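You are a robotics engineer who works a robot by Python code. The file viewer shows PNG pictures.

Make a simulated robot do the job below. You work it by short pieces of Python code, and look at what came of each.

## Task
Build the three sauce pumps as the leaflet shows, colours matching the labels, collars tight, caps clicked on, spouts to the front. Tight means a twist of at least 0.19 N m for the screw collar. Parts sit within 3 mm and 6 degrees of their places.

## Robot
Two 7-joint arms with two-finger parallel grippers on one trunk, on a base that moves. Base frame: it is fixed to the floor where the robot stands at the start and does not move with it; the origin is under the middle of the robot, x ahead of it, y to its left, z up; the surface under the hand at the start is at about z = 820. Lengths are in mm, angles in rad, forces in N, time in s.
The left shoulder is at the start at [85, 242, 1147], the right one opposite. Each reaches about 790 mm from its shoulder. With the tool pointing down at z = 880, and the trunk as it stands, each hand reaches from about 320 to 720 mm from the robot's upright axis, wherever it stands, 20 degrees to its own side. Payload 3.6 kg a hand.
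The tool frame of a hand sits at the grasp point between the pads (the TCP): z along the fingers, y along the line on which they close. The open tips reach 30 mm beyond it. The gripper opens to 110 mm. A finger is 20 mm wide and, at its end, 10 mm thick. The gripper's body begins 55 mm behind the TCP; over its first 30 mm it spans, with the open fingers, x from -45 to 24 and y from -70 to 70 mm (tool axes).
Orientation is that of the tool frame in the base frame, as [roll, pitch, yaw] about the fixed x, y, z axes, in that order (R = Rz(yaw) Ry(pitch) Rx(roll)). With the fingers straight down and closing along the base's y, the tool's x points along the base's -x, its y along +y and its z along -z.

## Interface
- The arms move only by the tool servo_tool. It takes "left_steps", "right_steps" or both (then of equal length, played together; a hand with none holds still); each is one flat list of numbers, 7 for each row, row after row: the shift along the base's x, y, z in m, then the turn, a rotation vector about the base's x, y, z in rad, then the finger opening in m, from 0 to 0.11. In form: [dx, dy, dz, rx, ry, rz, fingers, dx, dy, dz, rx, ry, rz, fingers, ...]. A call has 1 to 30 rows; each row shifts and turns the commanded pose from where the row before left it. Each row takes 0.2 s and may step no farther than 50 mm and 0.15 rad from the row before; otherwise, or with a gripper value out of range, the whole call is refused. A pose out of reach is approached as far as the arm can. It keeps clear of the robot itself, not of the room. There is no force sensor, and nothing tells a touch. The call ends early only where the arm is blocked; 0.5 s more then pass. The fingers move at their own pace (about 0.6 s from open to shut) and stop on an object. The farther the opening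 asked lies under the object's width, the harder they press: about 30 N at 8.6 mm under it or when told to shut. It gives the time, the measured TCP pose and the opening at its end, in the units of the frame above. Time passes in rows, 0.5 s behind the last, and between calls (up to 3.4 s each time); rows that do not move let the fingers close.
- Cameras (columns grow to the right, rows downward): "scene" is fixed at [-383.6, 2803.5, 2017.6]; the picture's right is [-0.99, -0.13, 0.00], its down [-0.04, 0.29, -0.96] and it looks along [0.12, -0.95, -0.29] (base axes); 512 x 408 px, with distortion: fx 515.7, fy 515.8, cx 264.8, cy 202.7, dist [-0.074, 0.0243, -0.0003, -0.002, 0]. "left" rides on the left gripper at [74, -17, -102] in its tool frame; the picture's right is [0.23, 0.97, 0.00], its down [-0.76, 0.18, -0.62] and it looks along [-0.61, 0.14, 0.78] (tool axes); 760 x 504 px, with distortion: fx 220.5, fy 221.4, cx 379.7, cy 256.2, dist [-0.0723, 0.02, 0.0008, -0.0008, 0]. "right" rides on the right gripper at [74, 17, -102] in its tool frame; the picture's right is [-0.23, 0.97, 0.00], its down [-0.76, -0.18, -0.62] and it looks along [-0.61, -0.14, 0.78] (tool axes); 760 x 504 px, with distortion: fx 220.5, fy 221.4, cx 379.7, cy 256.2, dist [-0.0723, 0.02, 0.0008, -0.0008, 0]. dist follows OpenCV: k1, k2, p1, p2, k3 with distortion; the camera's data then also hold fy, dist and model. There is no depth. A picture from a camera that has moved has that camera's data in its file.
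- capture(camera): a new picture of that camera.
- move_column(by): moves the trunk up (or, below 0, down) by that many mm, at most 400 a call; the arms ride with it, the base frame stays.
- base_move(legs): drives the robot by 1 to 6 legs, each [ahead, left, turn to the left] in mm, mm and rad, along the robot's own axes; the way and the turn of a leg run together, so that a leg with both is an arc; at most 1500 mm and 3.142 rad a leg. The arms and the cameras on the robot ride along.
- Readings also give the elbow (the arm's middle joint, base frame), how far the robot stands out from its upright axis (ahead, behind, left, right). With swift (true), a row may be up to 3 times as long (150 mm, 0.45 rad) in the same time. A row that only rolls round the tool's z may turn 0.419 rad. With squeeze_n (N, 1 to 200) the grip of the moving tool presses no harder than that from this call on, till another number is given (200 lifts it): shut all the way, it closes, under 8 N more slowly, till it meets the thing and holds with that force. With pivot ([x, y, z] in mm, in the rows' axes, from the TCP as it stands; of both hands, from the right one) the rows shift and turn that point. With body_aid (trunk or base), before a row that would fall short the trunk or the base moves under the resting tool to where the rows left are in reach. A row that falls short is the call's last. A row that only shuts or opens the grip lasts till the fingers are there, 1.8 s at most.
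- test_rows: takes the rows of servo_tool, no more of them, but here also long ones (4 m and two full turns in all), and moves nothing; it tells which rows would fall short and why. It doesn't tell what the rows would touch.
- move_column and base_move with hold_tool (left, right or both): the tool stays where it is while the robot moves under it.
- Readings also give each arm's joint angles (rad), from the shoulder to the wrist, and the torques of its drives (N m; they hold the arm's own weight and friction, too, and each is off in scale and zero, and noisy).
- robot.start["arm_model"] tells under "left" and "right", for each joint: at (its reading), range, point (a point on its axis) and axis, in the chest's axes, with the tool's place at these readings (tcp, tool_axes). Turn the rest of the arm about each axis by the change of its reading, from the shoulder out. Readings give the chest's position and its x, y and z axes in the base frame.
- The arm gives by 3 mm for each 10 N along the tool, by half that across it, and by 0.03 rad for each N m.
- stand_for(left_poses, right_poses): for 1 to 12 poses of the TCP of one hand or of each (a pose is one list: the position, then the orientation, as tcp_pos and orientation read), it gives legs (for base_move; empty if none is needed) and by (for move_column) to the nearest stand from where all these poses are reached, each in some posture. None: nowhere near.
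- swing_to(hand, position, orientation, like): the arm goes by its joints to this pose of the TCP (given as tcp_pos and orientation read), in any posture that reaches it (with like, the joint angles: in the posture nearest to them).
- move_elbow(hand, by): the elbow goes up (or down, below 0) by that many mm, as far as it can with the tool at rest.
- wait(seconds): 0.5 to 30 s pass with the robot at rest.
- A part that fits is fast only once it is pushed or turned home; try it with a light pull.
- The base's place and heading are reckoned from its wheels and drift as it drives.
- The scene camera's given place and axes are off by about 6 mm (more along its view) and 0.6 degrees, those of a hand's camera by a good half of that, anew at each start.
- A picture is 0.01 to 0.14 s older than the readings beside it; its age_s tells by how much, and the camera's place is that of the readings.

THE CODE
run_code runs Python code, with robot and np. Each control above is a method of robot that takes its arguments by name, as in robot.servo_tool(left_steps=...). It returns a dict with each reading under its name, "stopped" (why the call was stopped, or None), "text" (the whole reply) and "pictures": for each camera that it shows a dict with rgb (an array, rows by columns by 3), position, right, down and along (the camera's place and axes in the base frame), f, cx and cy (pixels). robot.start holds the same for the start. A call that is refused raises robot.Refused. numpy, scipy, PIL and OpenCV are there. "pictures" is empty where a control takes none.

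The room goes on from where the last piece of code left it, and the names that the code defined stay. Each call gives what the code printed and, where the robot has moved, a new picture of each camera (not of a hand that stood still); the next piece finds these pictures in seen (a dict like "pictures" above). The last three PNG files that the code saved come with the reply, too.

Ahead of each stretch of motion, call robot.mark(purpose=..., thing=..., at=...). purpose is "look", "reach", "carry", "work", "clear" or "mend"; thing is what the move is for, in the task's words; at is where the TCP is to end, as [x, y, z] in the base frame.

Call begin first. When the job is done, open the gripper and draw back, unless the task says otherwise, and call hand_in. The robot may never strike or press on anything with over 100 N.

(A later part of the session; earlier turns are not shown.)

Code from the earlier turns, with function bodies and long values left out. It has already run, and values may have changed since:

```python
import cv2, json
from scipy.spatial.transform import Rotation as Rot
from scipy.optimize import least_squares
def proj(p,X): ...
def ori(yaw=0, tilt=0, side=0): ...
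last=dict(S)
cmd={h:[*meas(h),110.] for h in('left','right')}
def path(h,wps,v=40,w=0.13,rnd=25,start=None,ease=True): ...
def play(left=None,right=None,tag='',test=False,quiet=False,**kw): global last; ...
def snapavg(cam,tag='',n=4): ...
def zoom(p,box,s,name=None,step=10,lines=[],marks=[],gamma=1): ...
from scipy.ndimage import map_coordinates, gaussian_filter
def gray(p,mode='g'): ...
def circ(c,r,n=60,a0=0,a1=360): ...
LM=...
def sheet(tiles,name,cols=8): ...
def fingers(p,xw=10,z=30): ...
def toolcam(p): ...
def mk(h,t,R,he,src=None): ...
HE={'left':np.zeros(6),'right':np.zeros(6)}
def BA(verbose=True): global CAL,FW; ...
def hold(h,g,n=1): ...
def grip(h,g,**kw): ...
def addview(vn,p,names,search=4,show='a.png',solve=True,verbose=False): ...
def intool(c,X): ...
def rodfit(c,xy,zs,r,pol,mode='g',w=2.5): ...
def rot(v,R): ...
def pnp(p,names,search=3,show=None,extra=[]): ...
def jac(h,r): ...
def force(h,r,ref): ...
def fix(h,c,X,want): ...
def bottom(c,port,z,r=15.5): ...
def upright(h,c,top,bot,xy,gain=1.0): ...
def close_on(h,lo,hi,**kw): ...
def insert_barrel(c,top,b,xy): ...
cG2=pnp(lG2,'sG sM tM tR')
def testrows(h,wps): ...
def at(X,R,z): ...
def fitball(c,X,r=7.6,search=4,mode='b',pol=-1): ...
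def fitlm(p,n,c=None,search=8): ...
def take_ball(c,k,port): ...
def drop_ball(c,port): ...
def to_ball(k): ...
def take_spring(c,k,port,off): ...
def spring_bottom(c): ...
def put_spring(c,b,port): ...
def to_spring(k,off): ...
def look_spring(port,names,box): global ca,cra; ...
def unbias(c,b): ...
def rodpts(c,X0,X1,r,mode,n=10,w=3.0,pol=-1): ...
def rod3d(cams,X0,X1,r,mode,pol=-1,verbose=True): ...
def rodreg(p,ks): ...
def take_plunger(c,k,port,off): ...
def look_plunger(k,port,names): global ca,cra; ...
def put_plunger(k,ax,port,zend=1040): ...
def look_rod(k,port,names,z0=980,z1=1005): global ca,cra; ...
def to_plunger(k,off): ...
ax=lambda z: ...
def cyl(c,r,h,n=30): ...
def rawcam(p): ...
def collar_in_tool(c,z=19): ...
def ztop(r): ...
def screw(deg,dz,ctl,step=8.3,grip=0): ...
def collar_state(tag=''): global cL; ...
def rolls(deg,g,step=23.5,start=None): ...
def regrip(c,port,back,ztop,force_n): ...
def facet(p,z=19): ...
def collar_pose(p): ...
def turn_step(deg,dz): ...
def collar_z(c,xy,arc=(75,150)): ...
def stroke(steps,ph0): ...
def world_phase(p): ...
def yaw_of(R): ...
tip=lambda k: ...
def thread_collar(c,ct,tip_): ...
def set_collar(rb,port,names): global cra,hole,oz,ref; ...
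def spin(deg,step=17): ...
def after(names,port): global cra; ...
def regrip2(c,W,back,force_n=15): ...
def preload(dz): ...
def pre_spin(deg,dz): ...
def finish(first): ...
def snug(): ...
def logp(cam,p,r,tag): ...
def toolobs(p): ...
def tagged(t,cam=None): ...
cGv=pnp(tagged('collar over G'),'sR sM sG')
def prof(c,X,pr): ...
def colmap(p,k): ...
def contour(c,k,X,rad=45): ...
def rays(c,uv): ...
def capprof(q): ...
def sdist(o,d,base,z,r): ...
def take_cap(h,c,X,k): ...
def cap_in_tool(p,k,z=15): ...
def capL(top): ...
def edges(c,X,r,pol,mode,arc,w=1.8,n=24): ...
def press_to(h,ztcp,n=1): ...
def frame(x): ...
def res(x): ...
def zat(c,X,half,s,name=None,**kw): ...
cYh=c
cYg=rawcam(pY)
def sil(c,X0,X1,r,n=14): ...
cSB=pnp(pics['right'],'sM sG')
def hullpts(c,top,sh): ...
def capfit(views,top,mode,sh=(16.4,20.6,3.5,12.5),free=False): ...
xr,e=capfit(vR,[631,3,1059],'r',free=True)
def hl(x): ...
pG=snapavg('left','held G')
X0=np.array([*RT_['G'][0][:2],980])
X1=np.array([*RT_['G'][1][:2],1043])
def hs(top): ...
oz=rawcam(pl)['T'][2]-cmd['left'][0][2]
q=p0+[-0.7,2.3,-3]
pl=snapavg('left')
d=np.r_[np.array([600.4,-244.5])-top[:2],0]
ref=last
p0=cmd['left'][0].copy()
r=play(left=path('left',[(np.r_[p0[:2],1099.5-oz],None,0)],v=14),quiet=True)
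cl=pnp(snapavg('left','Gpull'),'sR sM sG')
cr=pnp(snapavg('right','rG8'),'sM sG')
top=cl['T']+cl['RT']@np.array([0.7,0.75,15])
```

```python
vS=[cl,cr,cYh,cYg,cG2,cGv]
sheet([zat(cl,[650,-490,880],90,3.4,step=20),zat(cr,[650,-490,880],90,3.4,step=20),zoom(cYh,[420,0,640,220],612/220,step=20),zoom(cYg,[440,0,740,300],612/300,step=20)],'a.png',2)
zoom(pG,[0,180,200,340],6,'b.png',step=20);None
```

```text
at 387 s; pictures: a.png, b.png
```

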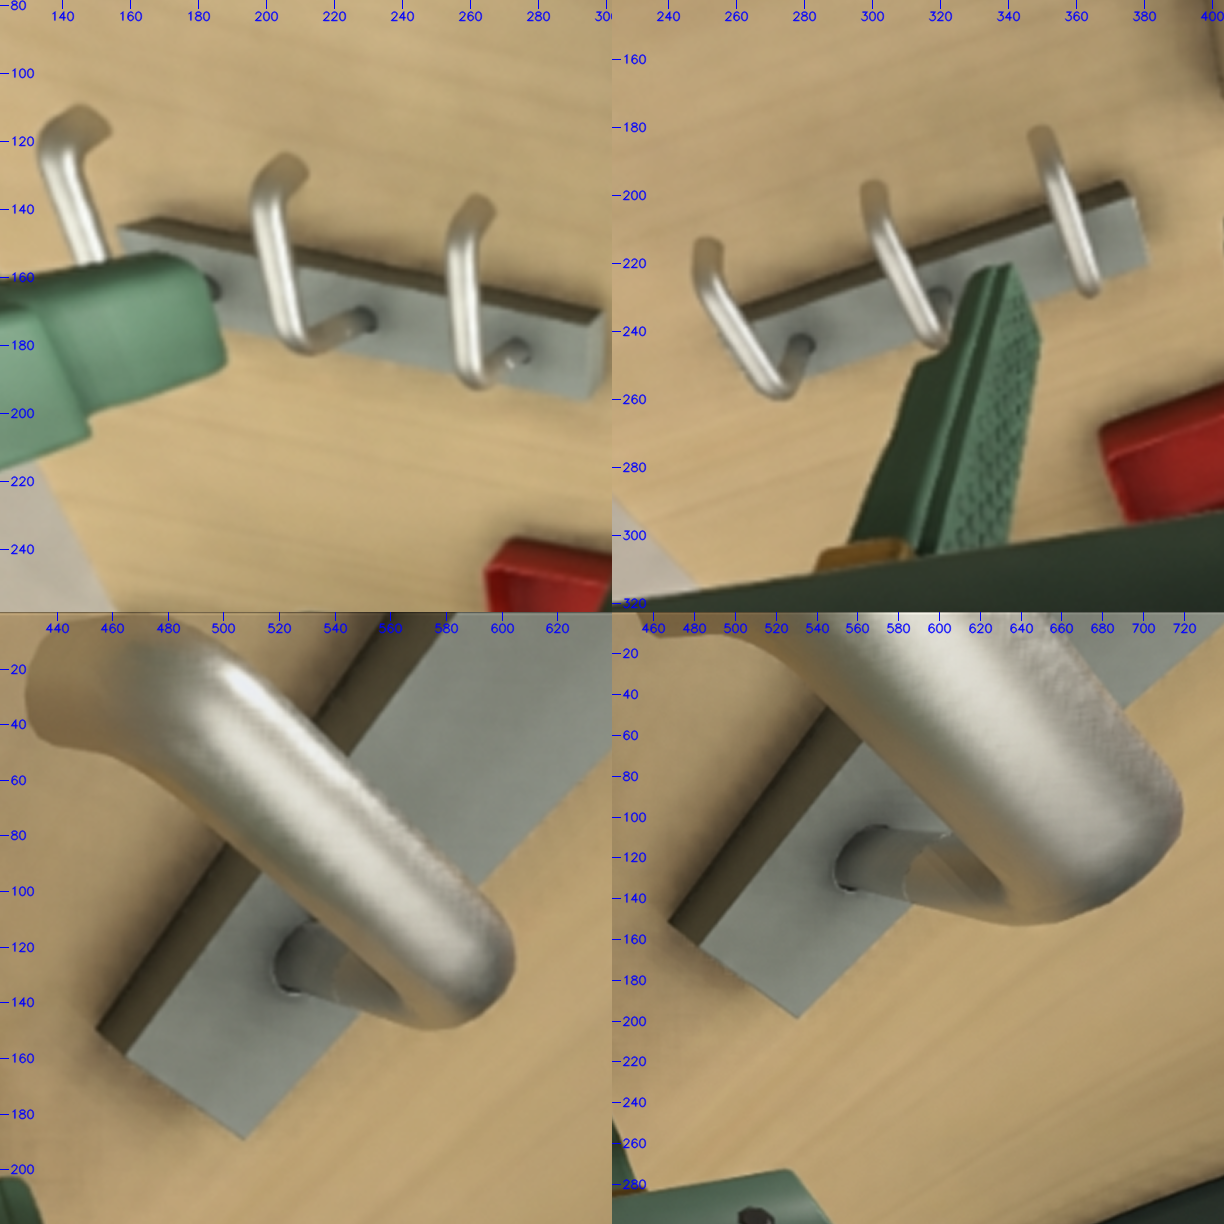

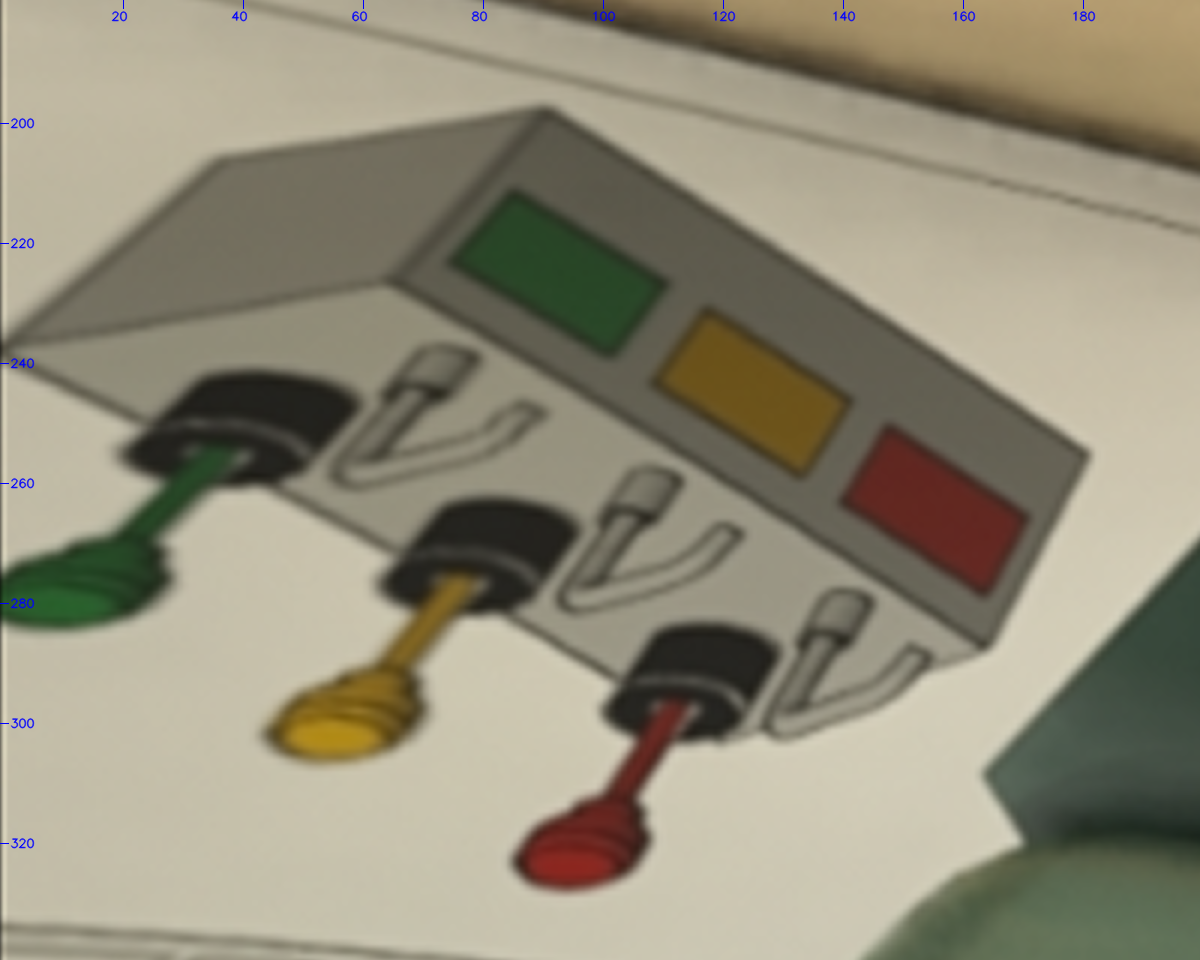

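```python
def spline(sh,leg=45,n=8):
    # centreline in the spout's own frame: origin where leg axis meets arm axis, a = along arm, z up
    L,r1,r2,drop=sh[:4]
    t=np.linspace(0,np.pi/2,n)
    P=[np.c_[np.zeros(n),np.linspace(-leg,-r1,n,endpoint=False)],np.c_[r1-r1*np.cos(t),-r1+r1*np.sin(t)],np.c_[np.linspace(r1,L-r2,n+6)[1:-1],np.zeros(n+4)],np.c_[L-r2+r2*np.sin(t),-r2+r2*np.cos(t)],np.c_[np.full(3,L),np.linspace(-r2,-drop,4)[1:]]]
    return np.vstack(P)
def sp3(x,sh,leg=45):
    # x: origin xyz, yaw of arm (deg, 180 = to -x), optional tilts
    Rm=Rot.from_euler('z',x[3],degrees=True)
    if len(x)>4: Rm=Rm*Rot.from_rotvec(np.radians([x[4],x[5],0]))
    P=spline(sh,leg);return np.array(x[:3])+Rm.apply(np.c_[P[:,0],0*P[:,0],P[:,1]])
def tubesil(c,P,r):
    T=np.gradient(P,axis=0);d=P-c['position'];N=np.cross(T,d);s=np.linalg.norm(N,axis=1)/np.linalg.norm(T,axis=1)/np.linalg.norm(d,axis=1);N/=np.linalg.norm(N,axis=1)[:,None]
    return np.vstack([P+r*N,P-r*N]),np.vstack([N,-N]),np.r_[s,s]
SH=np.array([70,13,13,20,6.])
SP={0:np.array([675,-416,890,173.2]),1:np.array([665.5,-490.3,890,173.2]),2:np.array([656,-564.5,890,173.2])}
def spL(c,ks=(0,1,2)): return [tubesil(c,sp3(SP[k],SH),SH[4])[0] for k in ks]
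def showS():
    sheet([zat(cl,[650,-490,880],90,3.4,step=20,lines=spL(cl)),zat(cG2,[650,-490,880],110,306/110,step=20,lines=spL(cG2)),zoom(cYh,[420,0,640,220],612/220,step=20,lines=spL(cYh)),zat(cr,[650,-490,880],90,3.4,step=20,lines=spL(cr))],'a.png',2)
showS()
```

```text
at 387 s; pictures: a.png
```

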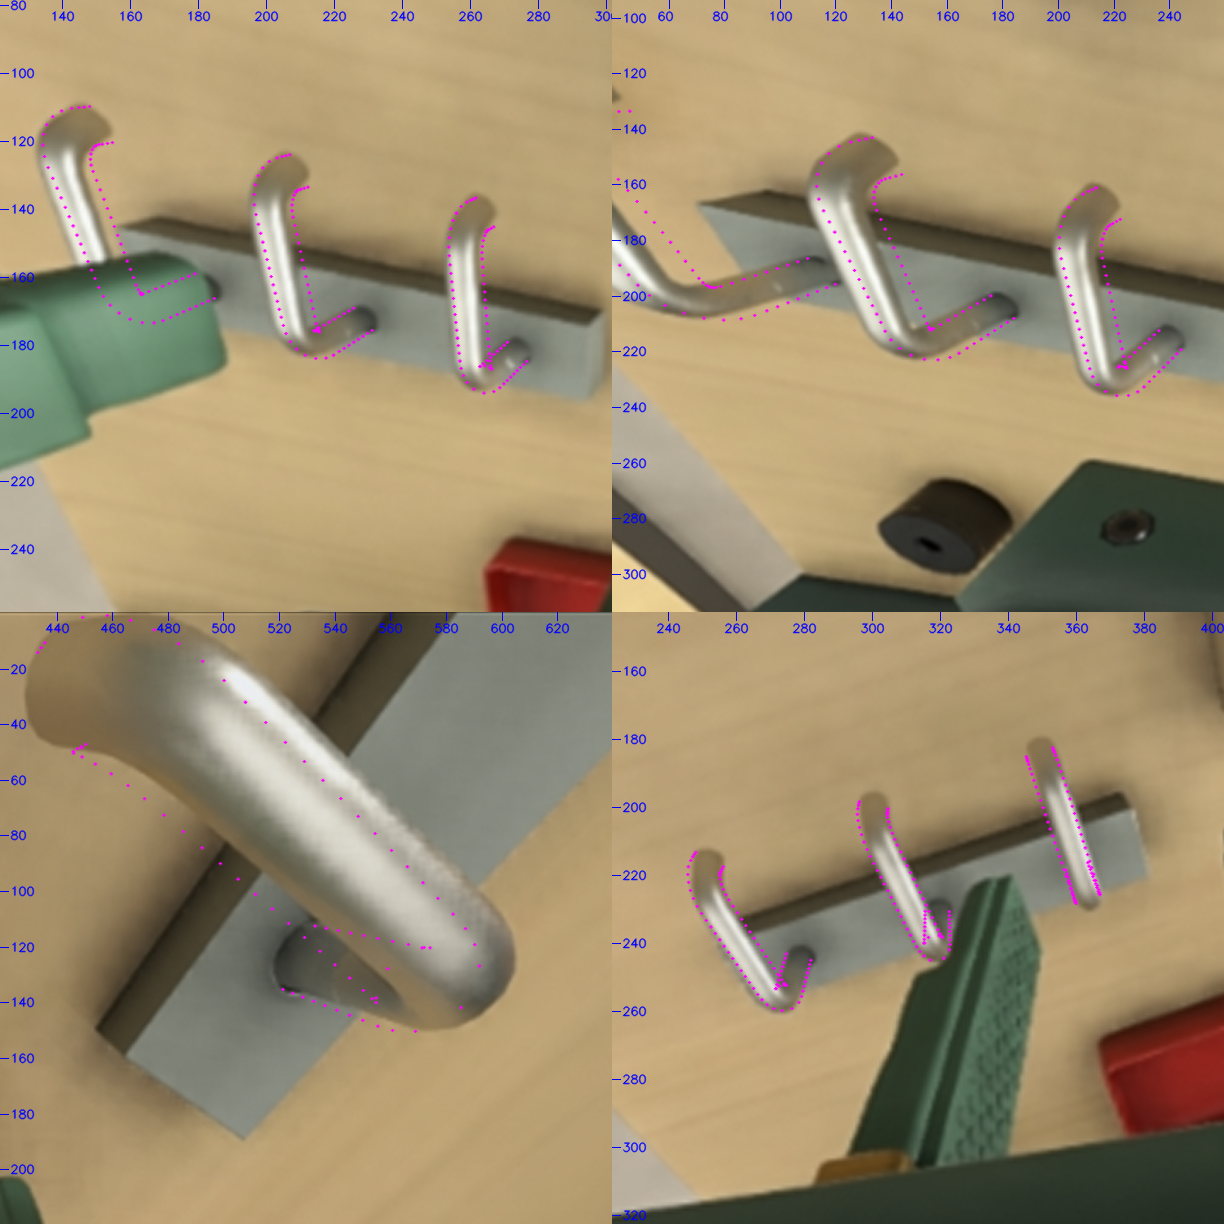

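```python
def chan(c):
    if '_ch' not in c: c['_ch']=[gaussian_filter(c['rgb'][...,i].astype(float),.5) for i in range(3)]
    return c['_ch']
def tubeedges(c,P,r,w=2.5,mask=None):
    S,N,s=tubesil(c,P,r);q=proj(c,S);q2=proj(c,S+N);n=q2-q;sc=np.linalg.norm(n,axis=1);n/=sc[:,None]
    t=np.linspace(-1,1,61);W=np.maximum(w*sc,2.)[:,None]*t;X=q[:,None]+n[:,None]*W[...,None]
    pr_=np.stack([map_coordinates(ch,[X[...,1],X[...,0]],order=1,mode='nearest') for ch in chan(c)],-1)
    g=np.linalg.norm(pr_[:,6:]-pr_[:,:-6],axis=2);Wm=W[:,3:-3]
    E=np.zeros_like(q);ok=np.zeros(len(q),bool)
    # self occlusion: drop points that fall inside the tube's own outline
    d=S-c['position'];d/=np.linalg.norm(d,axis=1)[:,None];Pd=np.vstack([P[:-1]+(P[1:]-P[:-1])*a for a in(0,.33,.66)])-c['position']
    dist=np.linalg.norm(np.cross(d[:,None],Pd[None]),axis=2).min(1)
    for i in range(len(q)):
        gi=g[i];pk=[k for k in range(1,len(gi)-1) if gi[k]>=gi[k-1] and gi[k]>gi[k+1] and gi[k]>max(7,.3*gi.max())]
        if pk and s[i]>.3 and dist[i]>r-.3 and 3<q[i,0]<756 and 3<q[i,1]<500 and (mask is None or mask(q[i])):
            E[i]=q[i]+n[i]*Wm[i,pk[-1]];ok[i]=True
    return ok,E,n,sc
def fitall(views,SP,SH,ks,its=(3,2.5,2,1.5,1.2),freesh=True,leg=42,pt=.5):
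    x=np.r_[np.concatenate([np.r_[SP[k],0,0][:6] for k in ks]),SH];x0=x.copy()
    for w in its:
        ob=[]
        for j,k in enumerate(ks):
            for c,kk in views:
                if k in kk: ob.append((j,c)+tubeedges(c,sp3(x[6*j:6*j+6],x[-5:],leg),x[-1],w))
        def f(y):
            o=[]
            for j,c,ok,E,n,sc in ob:
                q=proj(c,tubesil(c,sp3(y[6*j:6*j+6],y[-5:],leg),y[-1])[0]);o.append((((q-E)*n).sum(1)/np.maximum(1,sc*.7))[ok])
            o.append((y[-5:]-SH)*(np.array([.3,.3,.3,10,1]) if freesh else 100))
            o.append(np.concatenate([y[6*j+4:6*j+6] for j in range(len(ks))])*pt)
            return np.concatenate(o)
        s=least_squares(f,x,loss='cauchy',f_scale=.4);x=s.x
    print('med',np.median(abs(s.fun)).round(2),len(s.fun))
    return {k:x[6*j:6*j+6] for j,k in enumerate(ks)},x[-5:]
SPi={k:v+[-1,0,3,0] for k,v in SP.items()}
SP,SH=fitall([(cl,(0,1)),(cr,(0,1,2)),(cG2,(0,1,2)),(cGv,(0,1,2)),(cSB,(0,1,2)),(cYh,(2,)),(cYg,(2,))],SPi,SH,(0,1,2))
print(SP,SH);showS()
```

```text
med 0.53 920
{0: array([ 669.92, -414.02,  896.48,  173.54,   -0.42,    1.17]), 1: array([ 660.16, -486.51,  898.76,  174.37,   -0.2 ,    2.46]), 2: array([ 654.06, -563.86,  897.48,  173.02,    0.38,    2.18])} [67.06  9.97 20.   20.    5.62]
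at 387 s; pictures: a.png
```

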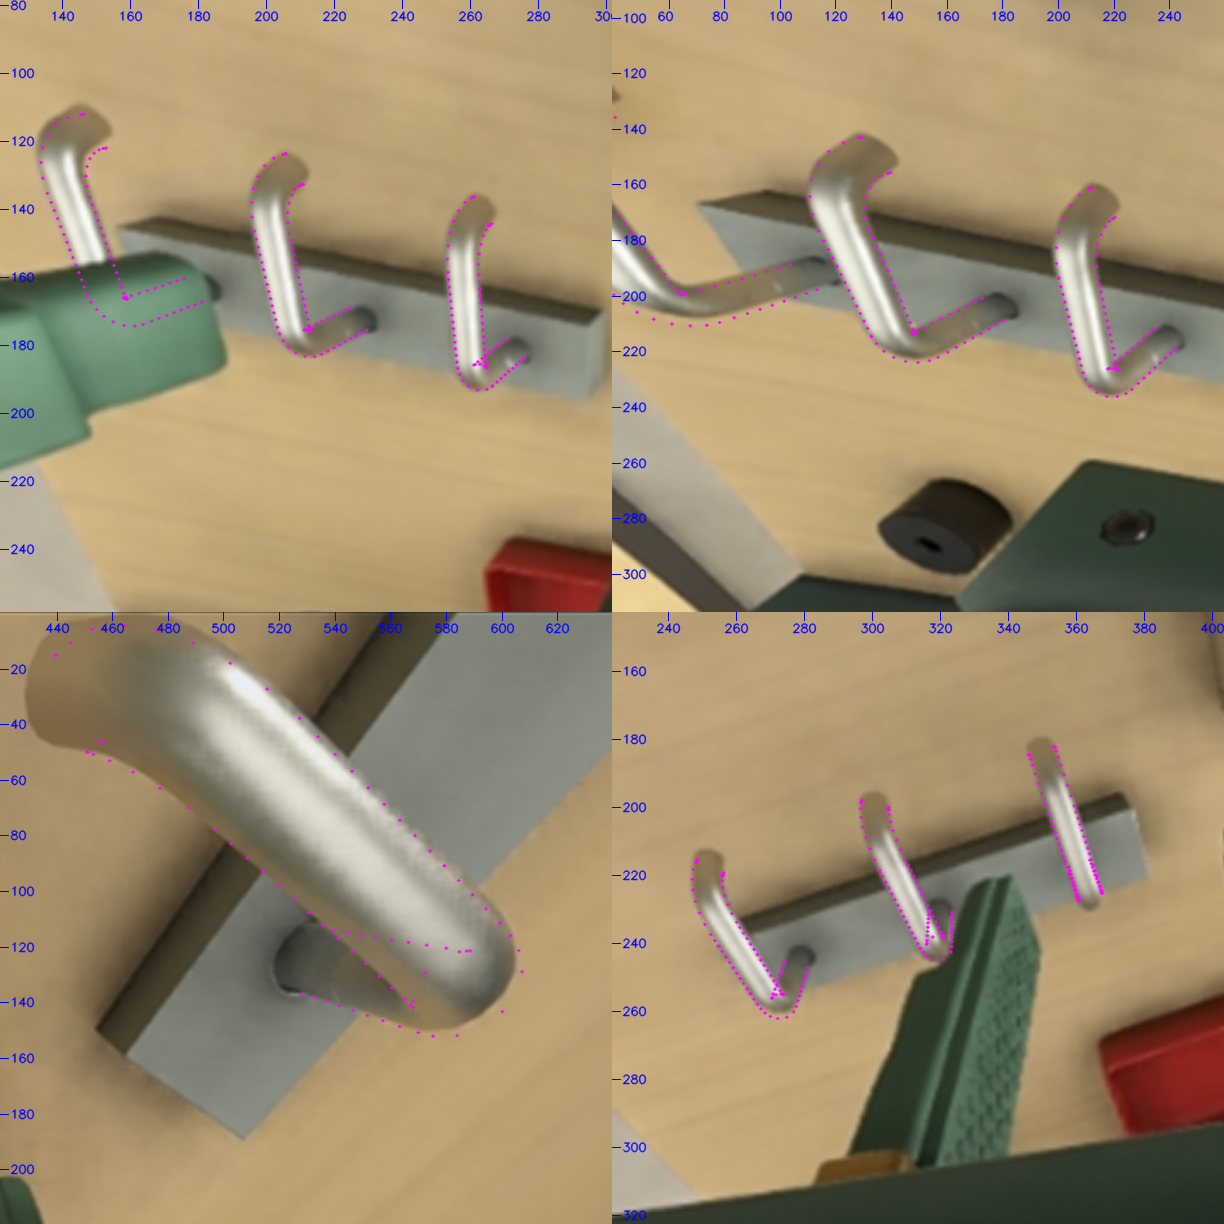

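```python
p0=cmd['left'][0].copy();Rl=cmd['left'][1]
robot.mark(purpose='work',thing='green cap',at=[600,-245,1073])
r=play(left=path('left',[(np.r_[p0[:2],1072-oz],None,0)],v=13),quiet=True)
OB=[(np.array([560,-15,1110.]),ori(-10,0,-18)),(np.array([560,110,1100.]),ori(-10,0,-20)),(np.array([560,235,1090.]),ori(-10,0,-20))]
for (P,R),s_ in zip(OB,('sG','sM','sR')):
    c=mk('left',P,R,HE['left']);print(np.round(c['position']),np.round(proj(c,[LM[s_],LM[s_]+[0,0,40],LM['sG'],LM['sM'],LM['sR']])).tolist())
robot.mark(purpose='clear',thing='green cap',at=list(OB[0][0]))
r=play(left=hold('left',54),quiet=True);print('gap',r['left_finger_gap']);assert r['left_finger_gap']>48
r=play(left=path('left',[(np.r_[p0[:2],1125],Rl,54),([575,-130,1122],ori(-8,0,-8),56),(OB[0][0],OB[0][1],60)],v=38,rnd=20));print([l for l in r['text'].split('\n') if 'reach' in l])
cl=pnp(snapavg('left','OB0'),'sR sM sG');cr=pnp(snapavg('right','rG9'),'sM sG')
print(capfit([cl,cr],[600,-244.5,1058.5],'gr',sh=tuple(xr[3:])))
print(capfit([cl,cr],[615,-122,1058.5],'y',sh=tuple(xr[3:])))
DF=ori(-186.8)
wps=[([600,-405,1075],ori(-50,0,8)),([635,-410,1040],ori(-110,0,2)),([662,-413,985],ori(-165)),([667,-413.7,930],DF)]
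print(testrows('right',wps+[([667,-413.7,900],DF),([667,-413.7,1000],DF),([600,-330,1075],DF),([527,-236,1060],DF),([527,-236,1000],DF)]))
```

```text
[ 491.   16. 1212.] [[250.0, 131.0], [223.0, 134.0], [250.0, 131.0], [337.0, 154.0], [442.0, 184.0]]
[ 491.  144. 1201.] [[254.0, 145.0], [227.0, 150.0], [185.0, 125.0], [254.0, 145.0], [338.0, 170.0]]
[ 491.  269. 1191.] [[250.0, 159.0], [223.0, 165.0], [122.0, 118.0], [182.0, 137.0], [250.0, 159.0]]
gap 54.4
 t=391.5 left tcp [ 560.3  -14.5 1108.9] err [ 0.3  0.5 -1.1] rot [-0.23 -0.19  0.23] gap 65.1 j [ 1.98  0.69 -1.38  1.94  2.54 -1.83  1.83] tq [13.47 -1.02  6.85 -3.05  0.1   0.44  0.09]
[]
 pnp left T [ 560.66  -16.47 1108.91] T-cmd [ 0.66 -1.47 -1.09] rot-cmd [-0.19 -0.17  0.13] n 3 res [0.5 0.6 0.8]
 pnp right T [ 576.51 -403.52 1090.12] T-cmd [ 1.61 -2.62 -1.08] rot-cmd [-0.09  0.13  0.05] n 2 res [0.2 0.9]
(array([ 600.  , -245.1 , 1058.84,   16.85,   20.65,    3.99,   13.49]), np.float64(0.6947813119697865))
(array([ 615.09, -122.34, 1058.19,   16.85,   20.65,    3.99,   13.49]), np.float64(1.109422954358642))
every row is in reach
at 391 s; pictures: scene, left
```

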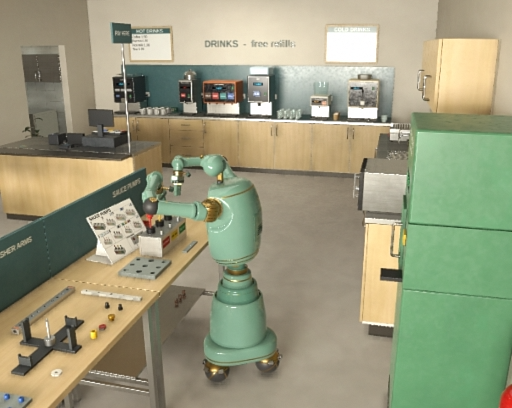

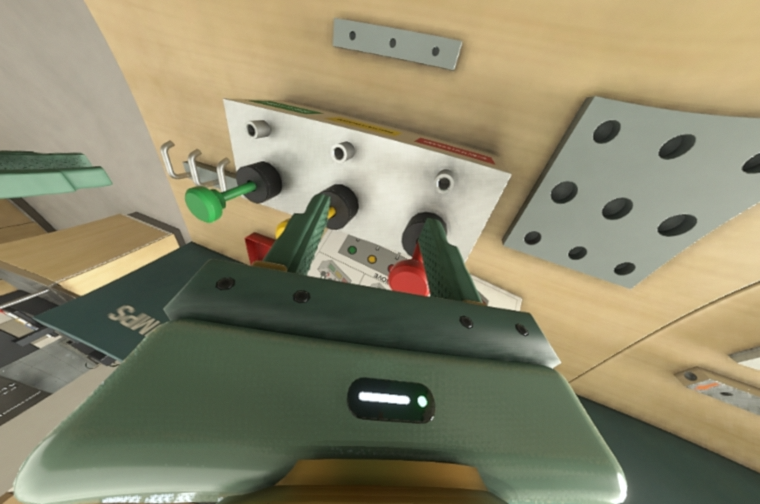

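```python
robot.mark(purpose='reach',thing='spout',at=[667,-414,900])
sq=path('right',[([600,-405,1075],ori(-50,0,8),40),([635,-410,1040],ori(-110,0,2),38),([660,-413,985],ori(-165),36),([665,-413,932],DF,36)],v=30,w=0.14,rnd=20);print(len(sq))
r=play(right=sq);print([l for l in r['text'].split('\n') if 'reach' in l])
c=rawcam(snapavg('right','above S0'));cS0=c
cl=pnp(snapavg('left','OB0b'),'sR sM sG')
zoom(c,[100,0,660,330],2.2,'a.png',step=50,lines=spL(c));print(c['T']-cmd['right'][0])
```

```text
24
 t=396.8 right tcp [ 668.2 -411.4  931. ] err [ 3.2  1.6 -1. ] rot [ 0.08 -0.07  0.27] gap 36.2 j [ 1.94  0.71 -1.98  1.37 -1.84  1.58  0.14] tq [15.5   0.74  7.37 -1.26 -0.05  0.03 -0.23]
[]
 pnp left T [ 560.97  -16.47 1109.05] T-cmd [ 0.97 -1.47 -0.95] rot-cmd [-0.21 -0.14  0.12] n 3 res [0.7 0.4 1. ]
[ 3.89 -1.09 -0.09]
at 397 s; pictures: scene, right, left, a.png
```

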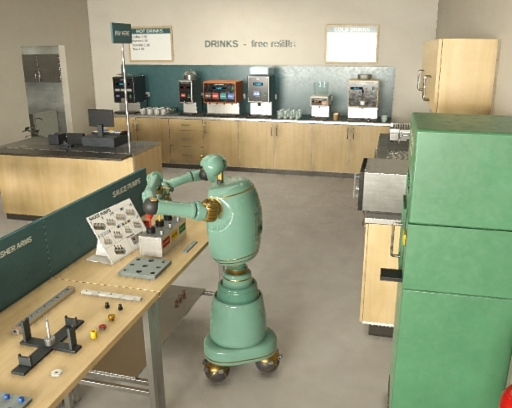

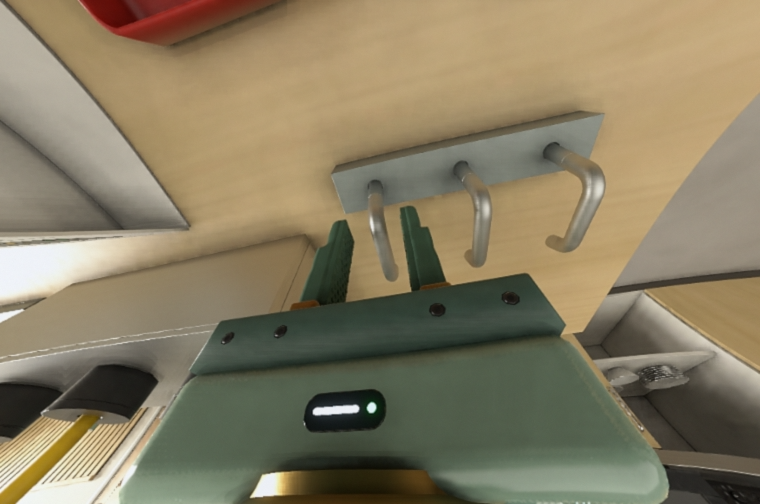

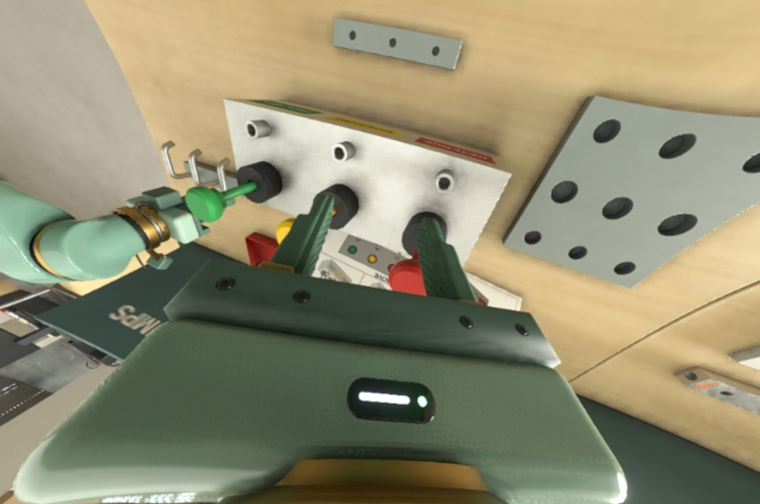

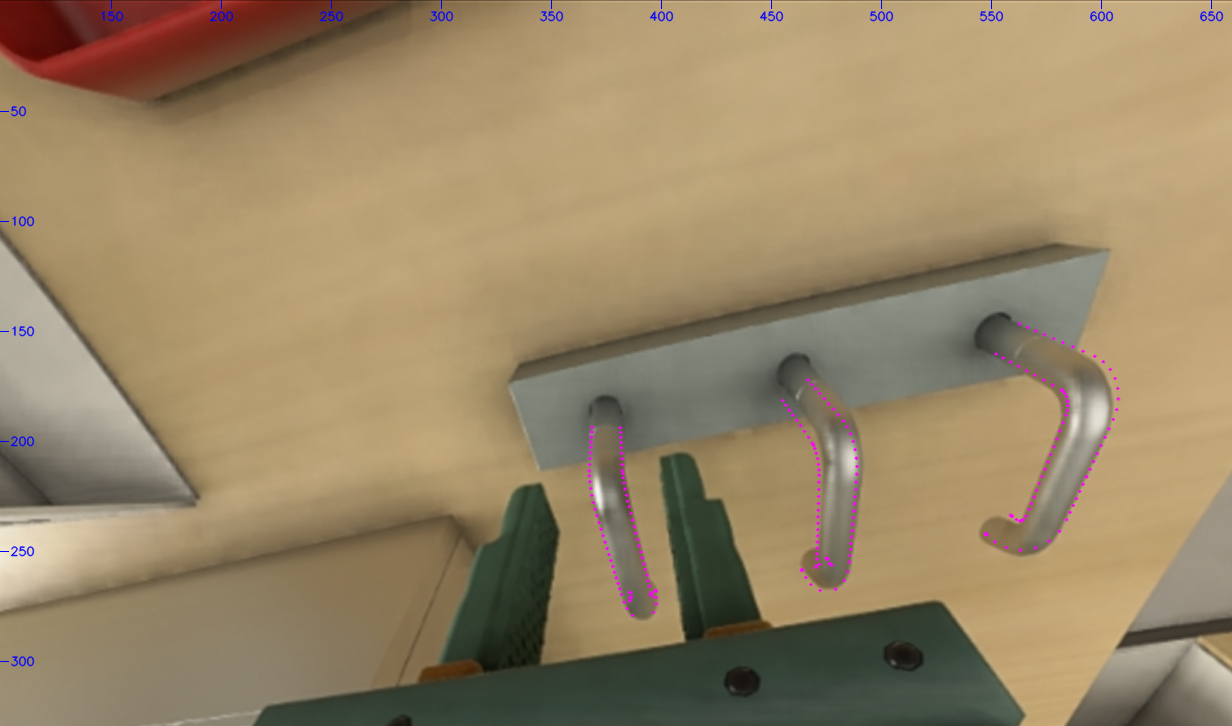

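```python
def spline(sh,leg=45,n=8):
    L,r1,r2,drop,sl=sh[:5];sl=np.radians(sl)
    d=np.array([np.cos(sl),np.sin(sl)]);A=np.zeros(2);B=d*L/np.cos(sl)
    def fil(C,u,v,r):
        th=np.arccos(u@v);t=r*np.tan(th/2);nrm=np.array([u[1],-u[0]]);cen=C-u*t+nrm*r
        a=np.linspace(0,th,n);return cen-r*(np.cos(a)[:,None]*nrm-np.sin(a)[:,None]*u)
    f1=fil(A,np.array([0,1.]),d,r1);f2=fil(B,d,np.array([0,-1.]),r2)
    return np.vstack([np.linspace([0,-leg],f1[0],n+2,endpoint=False),f1,np.linspace(f1[-1],f2[0],n+6)[1:-1],f2,np.linspace(f2[-1],[B[0],min(B[1]-drop,f2[-1][1]-1)],4)[1:]])
def shifted(c,d):
    o=dict(c);o['position']=c['position']+d;o['T']=c['T']+d;return o
def fit3(views,x,SH,its=(3,2.5,2,1.5,1.2,1),leg=46):
    # x: origin of middle spout, row direction, 3x(yaw,tilt,tilt about the hole), shape, camera shifts
    nv=len(views);y=np.r_[x,SH,np.zeros(3*nv)]
    def pose(y,k):
        H=y[:3]+(1-k)*75*np.array([np.cos(np.radians(y[3])),np.sin(np.radians(y[3])),0])-[0,0,55]
        a=y[4+3*k:7+3*k];Rm=Rot.from_euler('z',a[0],degrees=True)*Rot.from_rotvec(np.radians([a[1],a[2],0]))
        return np.r_[H+Rm.apply([0,0,55]),a]
    for w in its:
        ob=[]
        for i,(c,kk,sg) in enumerate(views):
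            chan(c)
            for k in kk: ob.append((i,k)+tubeedges(shifted(c,y[19+3*i:22+3*i]),sp3(pose(y,k),y[13:19],leg),y[18],w))
        def f(y):
            o=[];Pk=[sp3(pose(y,k),y[13:19],leg) for k in range(3)]
            for i,k,ok,E,n,sc in ob:
                c=shifted(views[i][0],y[19+3*i:22+3*i]);q=proj(c,tubesil(c,Pk[k],y[18])[0]);o.append((((q-E)*n).sum(1)/np.maximum(1,sc*.7))[ok])
            return np.concatenate(o)
        def g(y):
            r_=f(y);r_=np.sign(r_)*.4*np.sqrt(np.log1p((r_/.4)**2))
            return np.r_[r_,(y[13:19]-SH)*[.1,.1,.1,10,.1,1],y[[5,6,8,9,11,12]]*.4,(y[19:].reshape(-1,3)/np.array([v[2] for v in views])[:,None]).ravel()]
        y=least_squares(g,y,max_nfev=12).x
    print('med',np.median(abs(f(y))).round(2),'shifts',y[19:].reshape(-1,3).round(1).tolist())
    return {k:pose(y,k) for k in range(3)},y[13:19],y
cGp=pnp(tagged('Gpull'),'sR sM sG')
views=[(cS0,(0,1,2),2.),(cGp,(0,1),1),(cr,(0,1,2),1),(cG2,(0,1,2),1.5),(cGv,(0,1,2),1.5),(cl,(2,),1),(cYh,(2,),2)]
SP,SH,yS=fit3(views,np.r_[662.5,-489,895,83.2,[173.2,0,0]*3],np.array([68,12,14,22,0,5.8]))
print(SP,SH)
def spL(c,ks=(0,1,2)): return [tubesil(c,sp3(SP[k],SH),SH[5])[0] for k in ks]
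vs=[shifted(v[0],yS[19+3*i:22+3*i]) for i,v in enumerate(views)]
sheet([zoom(vs[0],[440,120,620,300],3.4,step=20,lines=spL(vs[0])),zat(vs[3],[650,-490,880],110,306/110,step=20,lines=spL(vs[3])),zoom(vs[6],[420,0,640,220],612/220,step=20,lines=spL(vs[6])),zoom(vs[0],[320,160,456,296],4.5,step=20,lines=spL(vs[0]))],'a.png',2)
```

```text
pnp left T [ 600.55 -244.4  1099.26] T-cmd [ 0.57 -2.05 -2.6 ] rot-cmd [-0.34  0.04 -0.25] n 3 res [0.7 0.6 0.6]
med 0.31 shifts [[0.3, 0.1, -0.3], [0.1, 0.6, -0.3], [-0.6, 0.1, -0.2], [1.5, -0.5, -0.4], [-0.3, -0.5, 1.2], [-0.0, -0.3, 0.4], [-0.5, 0.2, -0.5]]
{0: array([ 670.71, -414.61,  896.92,  173.01,   -0.31,    2.93]), 1: array([ 662.05, -488.96,  896.93,  173.07,   -0.16,    2.82]), 2: array([ 653.07, -563.26,  896.92,  173.16,    0.02,    3.06])} [69.   12.71 21.18 22.    0.52  5.8 ]
at 397 s; pictures: a.png
```

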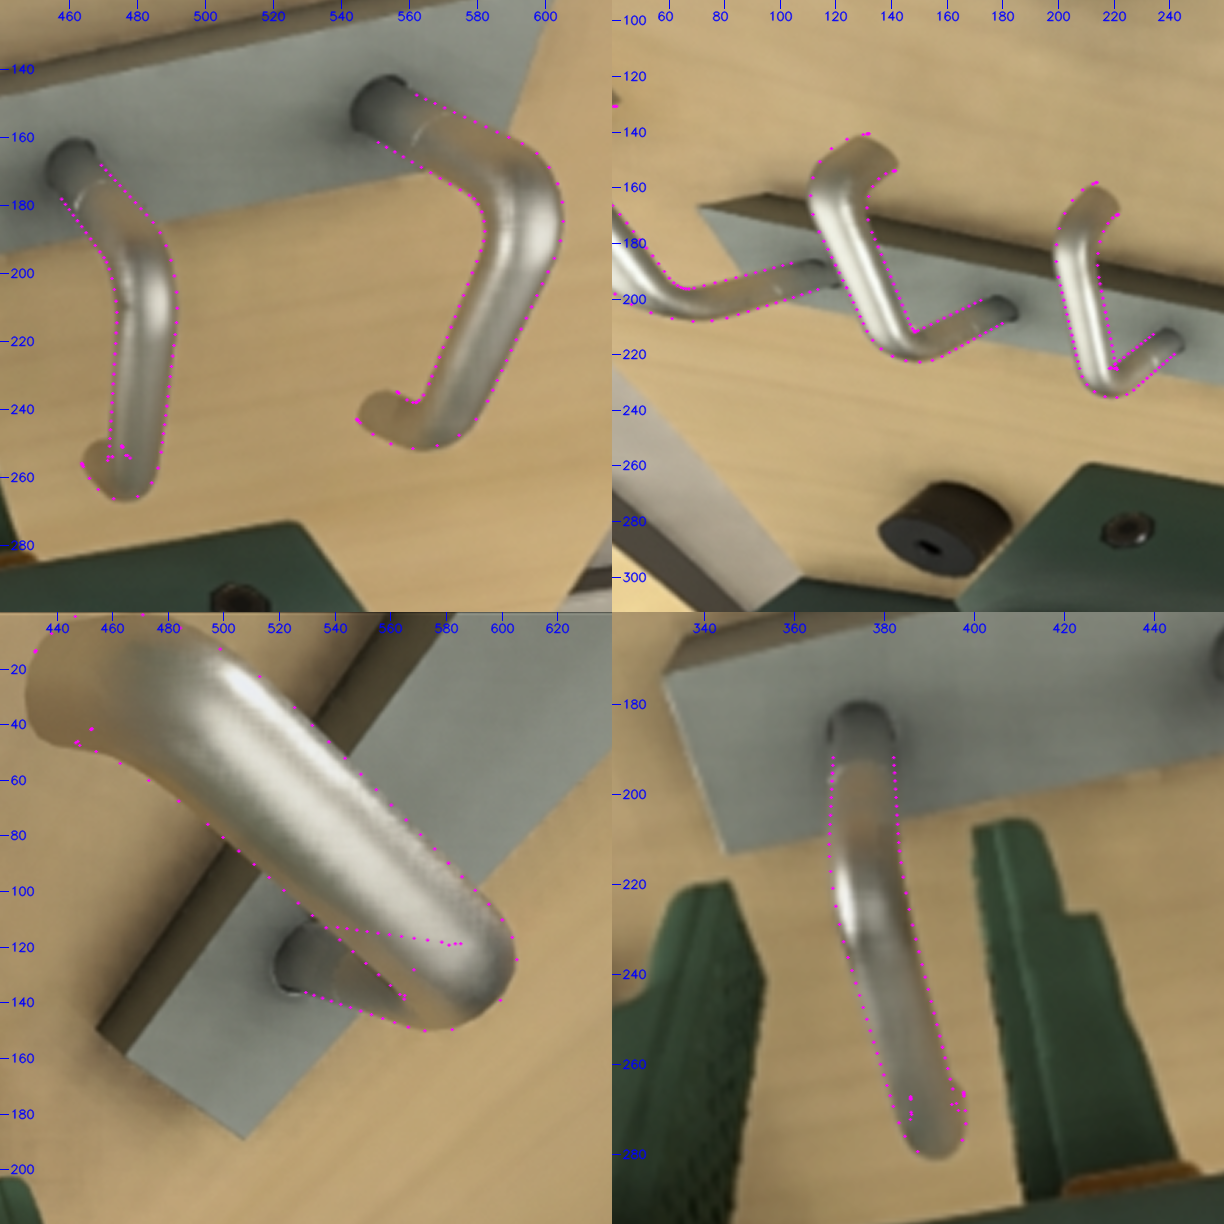

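```python
def Rsp(x): return (Rot.from_euler('z',x[3],degrees=True)*Rot.from_rotvec(np.radians([x[4],x[5],0]))).as_matrix()
TS=Rsp([0,0,0,173.2,0,0]).T@DF   # tool axes in the spout's frame
def grasp_pose(c,x,want=(3,0,4)):
    Rw=Rsp(x)@TS;Rc=Rw@c['RT'].T@cmd['right'][1]
    return cmd['right'][0]+(x[:3]-Rw@np.array(want,float)-c['T']),Rc
def sp_in_tool(p,x0=(3,0,4),leg=62,show=None):
    cc=mk('right',np.zeros(3),DF,HE['right'],p);x=np.r_[DF@np.array(x0,float),173.2,0,0];xi=x.copy()
    return cc,x
tp,Rg=grasp_pose(vs[0],np.r_[SP[0][:3],173.1,0,2.95]);print(tp,cmd['right'][0])
robot.mark(purpose='reach',thing='spout',at=list(tp))
play(right=path('right',[(tp,Rg,30)],v=13),quiet=True)
c=rawcam(snapavg('right','at S0'));print(intool(shifted(c,yS[19:22]),SP[0][:3]))
zoom(c,[300,150,480,330],5,'a.png',step=20,lines=spL(shifted(c,yS[19:22]),(0,)));None
```

```text
[ 663.34 -413.28  901.11] [ 665. -413.  932.]
[0.98 0.2  4.53]
at 398 s; pictures: scene, right, a.png
```

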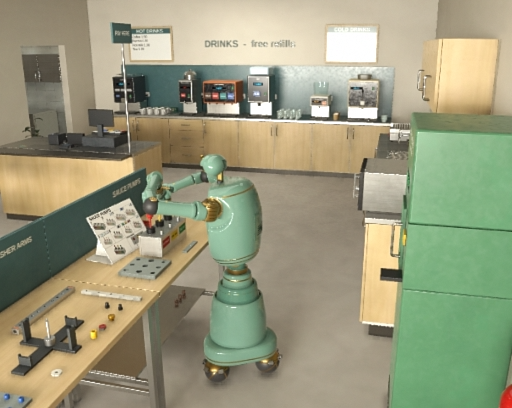

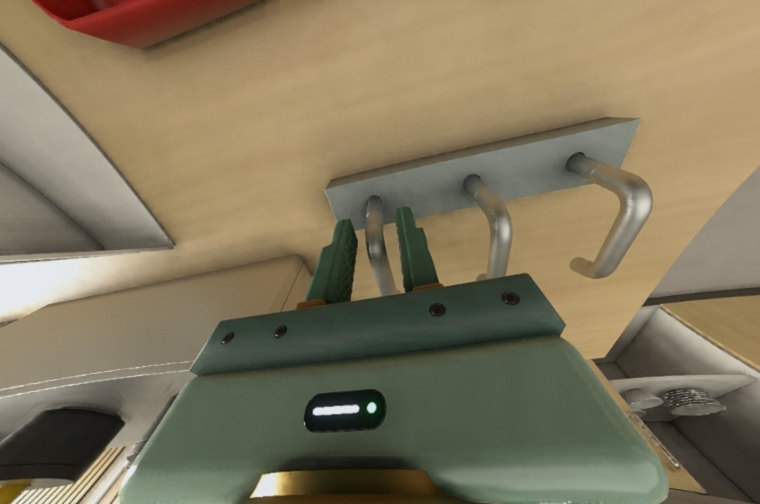

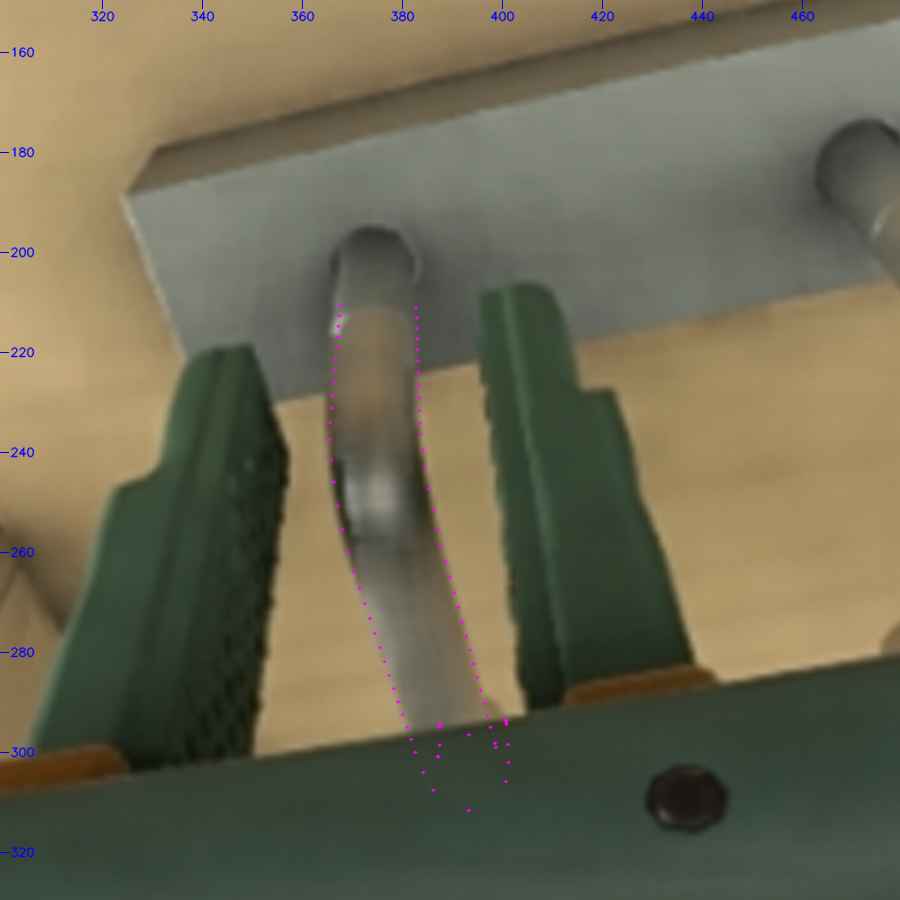

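```python
close_on('right',7,14,squeeze_n=30)
pH=snapavg('right','held S0')
p0=cmd['right'][0].copy();ax=-cmd['right'][1][:,2]
OFF=np.array([3.,-1,0])
tgt=LM['sG']-DF@np.array([1.,0,0])-OFF;tgt[2]=1057
robot.mark(purpose='carry',thing='spout',at=[529,-237,1020])
r=play(right=path('right',[(p0+ax*50,None,0)],v=17)[:-1]+path('right',[(p0+ax*75,None,0),([600,-372,1045],DF,0),(tgt+[4,-35,10],DF,0),(tgt,DF,0)],v=36,rnd=20,start=(p0+ax*44,cmd['right'][1],0)));print([l for l in r['text'].split('\n') if 'reach' in l])
pr=snapavg('right','S0 over G');cr=pnp(pr,'sG sM sR',show='b.png');cl=pnp(snapavg('left','l S0'),'sR sM sG')
def sp_from(c,o=(1,0.2,4.5)):
    Rm=c['RT']@TS.T;yw=np.degrees(np.arctan2(Rm[1,0],Rm[0,0]))%360;t=np.degrees((Rot.from_euler('z',-yw,degrees=True)*Rot.from_matrix(Rm)).as_rotvec())
    return np.r_[c['T']+c['RT']@np.array(o,float),yw,t[:2]]
xs=sp_from(cr);print(xs)
def tl(c,x,leg=74): return [tubesil(c,sp3(x,SH,leg),SH[5])[0],circ(sp3(x,SH,leg)[0],SH[5],16)]
sheet([zat(cr,xs[:3]-[0,0,50],60,5,lines=tl(cr,xs)+[circ(LM['sG'],6.7,20)]),zat(cl,xs[:3]-[20,0,40],60,5,lines=tl(cl,xs)+[circ(LM['sG'],6.7,20)])],'a.png',2)
```

```text
t=398.9 right tcp [ 668.  -412.5  902.3] err [4.66 0.78 1.19] rot [ 0.25 -0.36  0.18] gap 11.1 j [ 1.88  0.74 -1.96  1.42 -1.89  1.47  0.24] tq [14.9   1.35  7.18 -1.08 -0.04  0.12 -0.12]
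 t=402.0 right tcp [ 529.3 -234.6 1057.8] err [2.92 1.04 0.8 ] rot [-0.07 -0.28 -0.25] gap 11.1 j [ 2.22  0.62 -1.77  2.   -1.76  1.79  0.78] tq [12.11  1.09  7.19 -2.18  0.06  0.11 -0.15]
[]
 pnp right T [ 531.4  -237.51 1057.59] T-cmd [ 5.02 -1.87  0.59] rot-cmd [-0.09 -0.31 -0.32] n 3 res [0.5 0.6 0.3]
 pnp left T [ 561.03  -16.52 1108.89] T-cmd [ 1.03 -1.52 -1.11] rot-cmd [-0.19 -0.14  0.13] n 3 res [0.6 0.4 1.1]
[ 532.39 -237.84 1053.1   172.88    0.05    0.31]
at 402 s; pictures: scene, right, b.png, a.png
```

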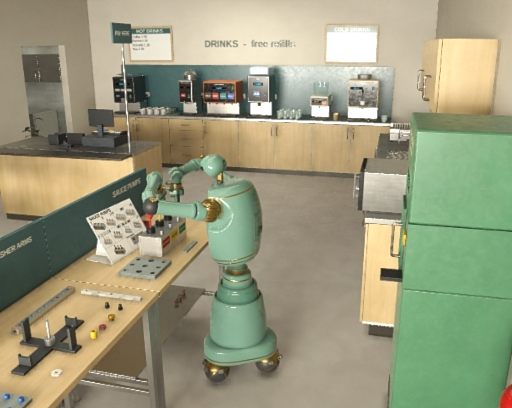

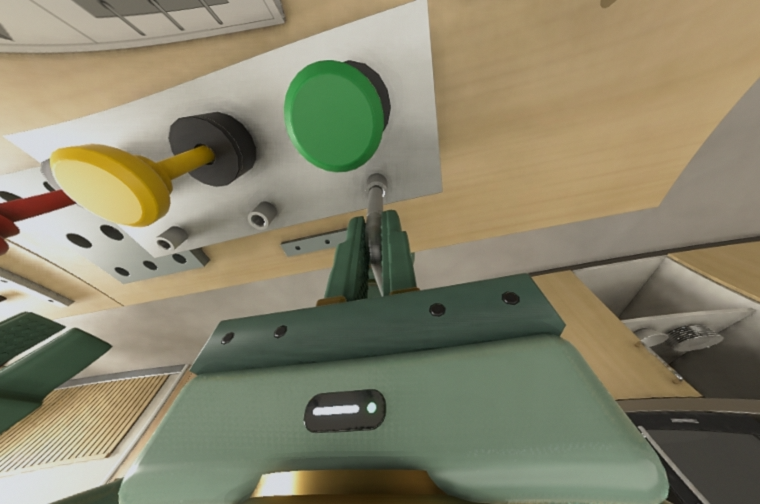

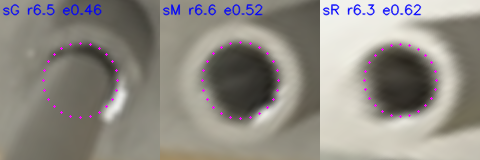

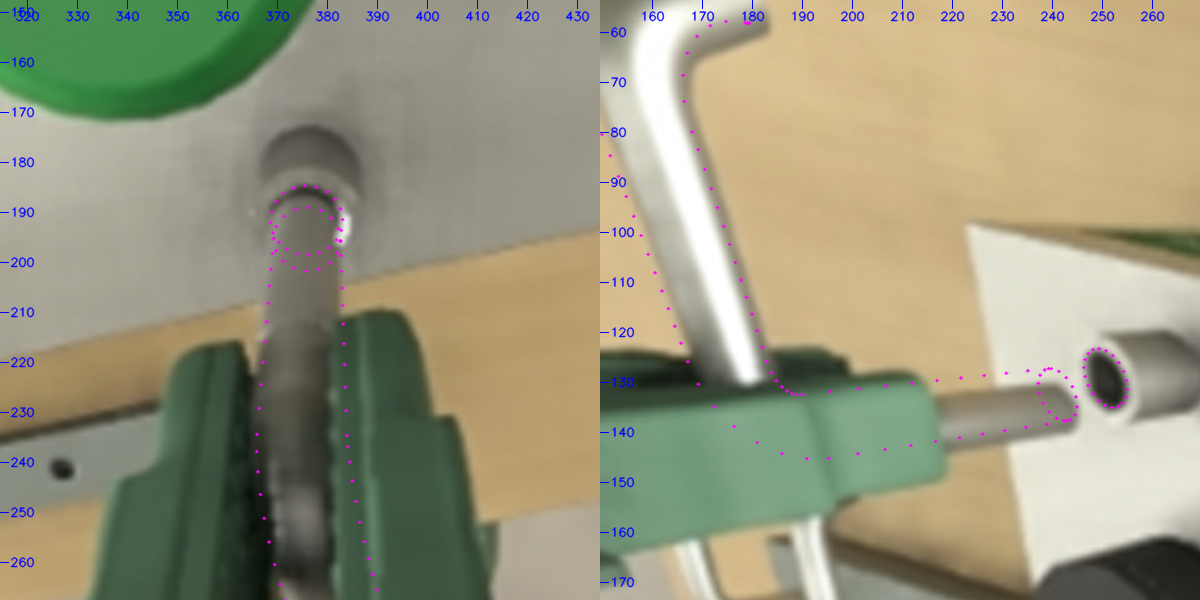

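```python
def fingmask(c,ch,gap=11.5):
    # True where a pixel is not covered by the right gripper's fingers
    m=np.zeros((504,760),np.uint8)
    for s in(-1,1):
        for (x0,y1,z0,z1) in((10.8,10.8,10,31),(12,17,-60,12)):
            B=np.array([[x,s*(gap/2+y),z] for x in(-x0,x0) for y in(0,y1) for z in(z0,z1)])
            cv2.fillConvexPoly(m,cv2.convexHull(np.round(proj(c,ch['T']+B@ch['RT'].T)).astype(np.int32)),1)
    m=cv2.dilate(m,np.ones((3,3),np.uint8))
    if c['cam']=='right': m[288:]=1
    return lambda q: m[int(round(q[1])),int(round(q[0]))]==0
def fitsp(views,x,leg=70,its=(4,3,2,1.5,1.2),sig=(3,3,3,1,1,4)):
    x0=np.array(x,float);x=x0.copy()
    for w in its:
        ob=[(c,)+tubeedges(c,sp3(x,SH,leg),SH[5],w,m) for c,m in views]
        def f(y):
            P=sp3(y,SH,leg)
            return np.concatenate([(((proj(c,tubesil(c,P,SH[5])[0])-E)*n).sum(1)/np.maximum(1,sc*.7))[ok] for c,ok,E,n,sc in ob]+[(y-x0)/sig*.3])
        s=least_squares(f,x,loss='soft_l1',f_scale=.3);x=s.x
    print(' fitsp',x,'med',np.median(abs(s.fun)).round(2),[int(o[1].sum()) for o in ob]);return x
xs1=fitsp([(cr,fingmask(cr,cr)),(cl,fingmask(cl,cr))],xs+[1,0,-1,0,0,1.5])
for leg in (74,76,78): print(leg,sp3(xs1,SH,leg)[0])
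print(intool(cr,xs1[:3]))
sheet([zat(cr,xs[:3]-[0,0,60],30,10,lines=tl(cr,xs1,76)+[circ(LM['sG'],6.7,20)]),zat(cl,xs[:3]-[20,0,40],60,5,lines=tl(cl,xs1,76)+[circ(LM['sG'],6.7,20)]),zat(cr,xs[:3]-[0,0,60],30,10),zat(cl,xs[:3]-[0,0,70],25,12,lines=tl(cl,xs1,76))],'a.png',2)
```

```text
fitsp [ 532.85 -236.97 1053.81  173.61    1.95    3.06] med 0.39 [17, 44]
74 [ 536.5  -239.91  979.96]
76 [ 536.59 -239.99  977.96]
78 [ 536.69 -240.07  975.96]
[ 1.36 -0.72  3.79]
at 402 s; pictures: a.png
```

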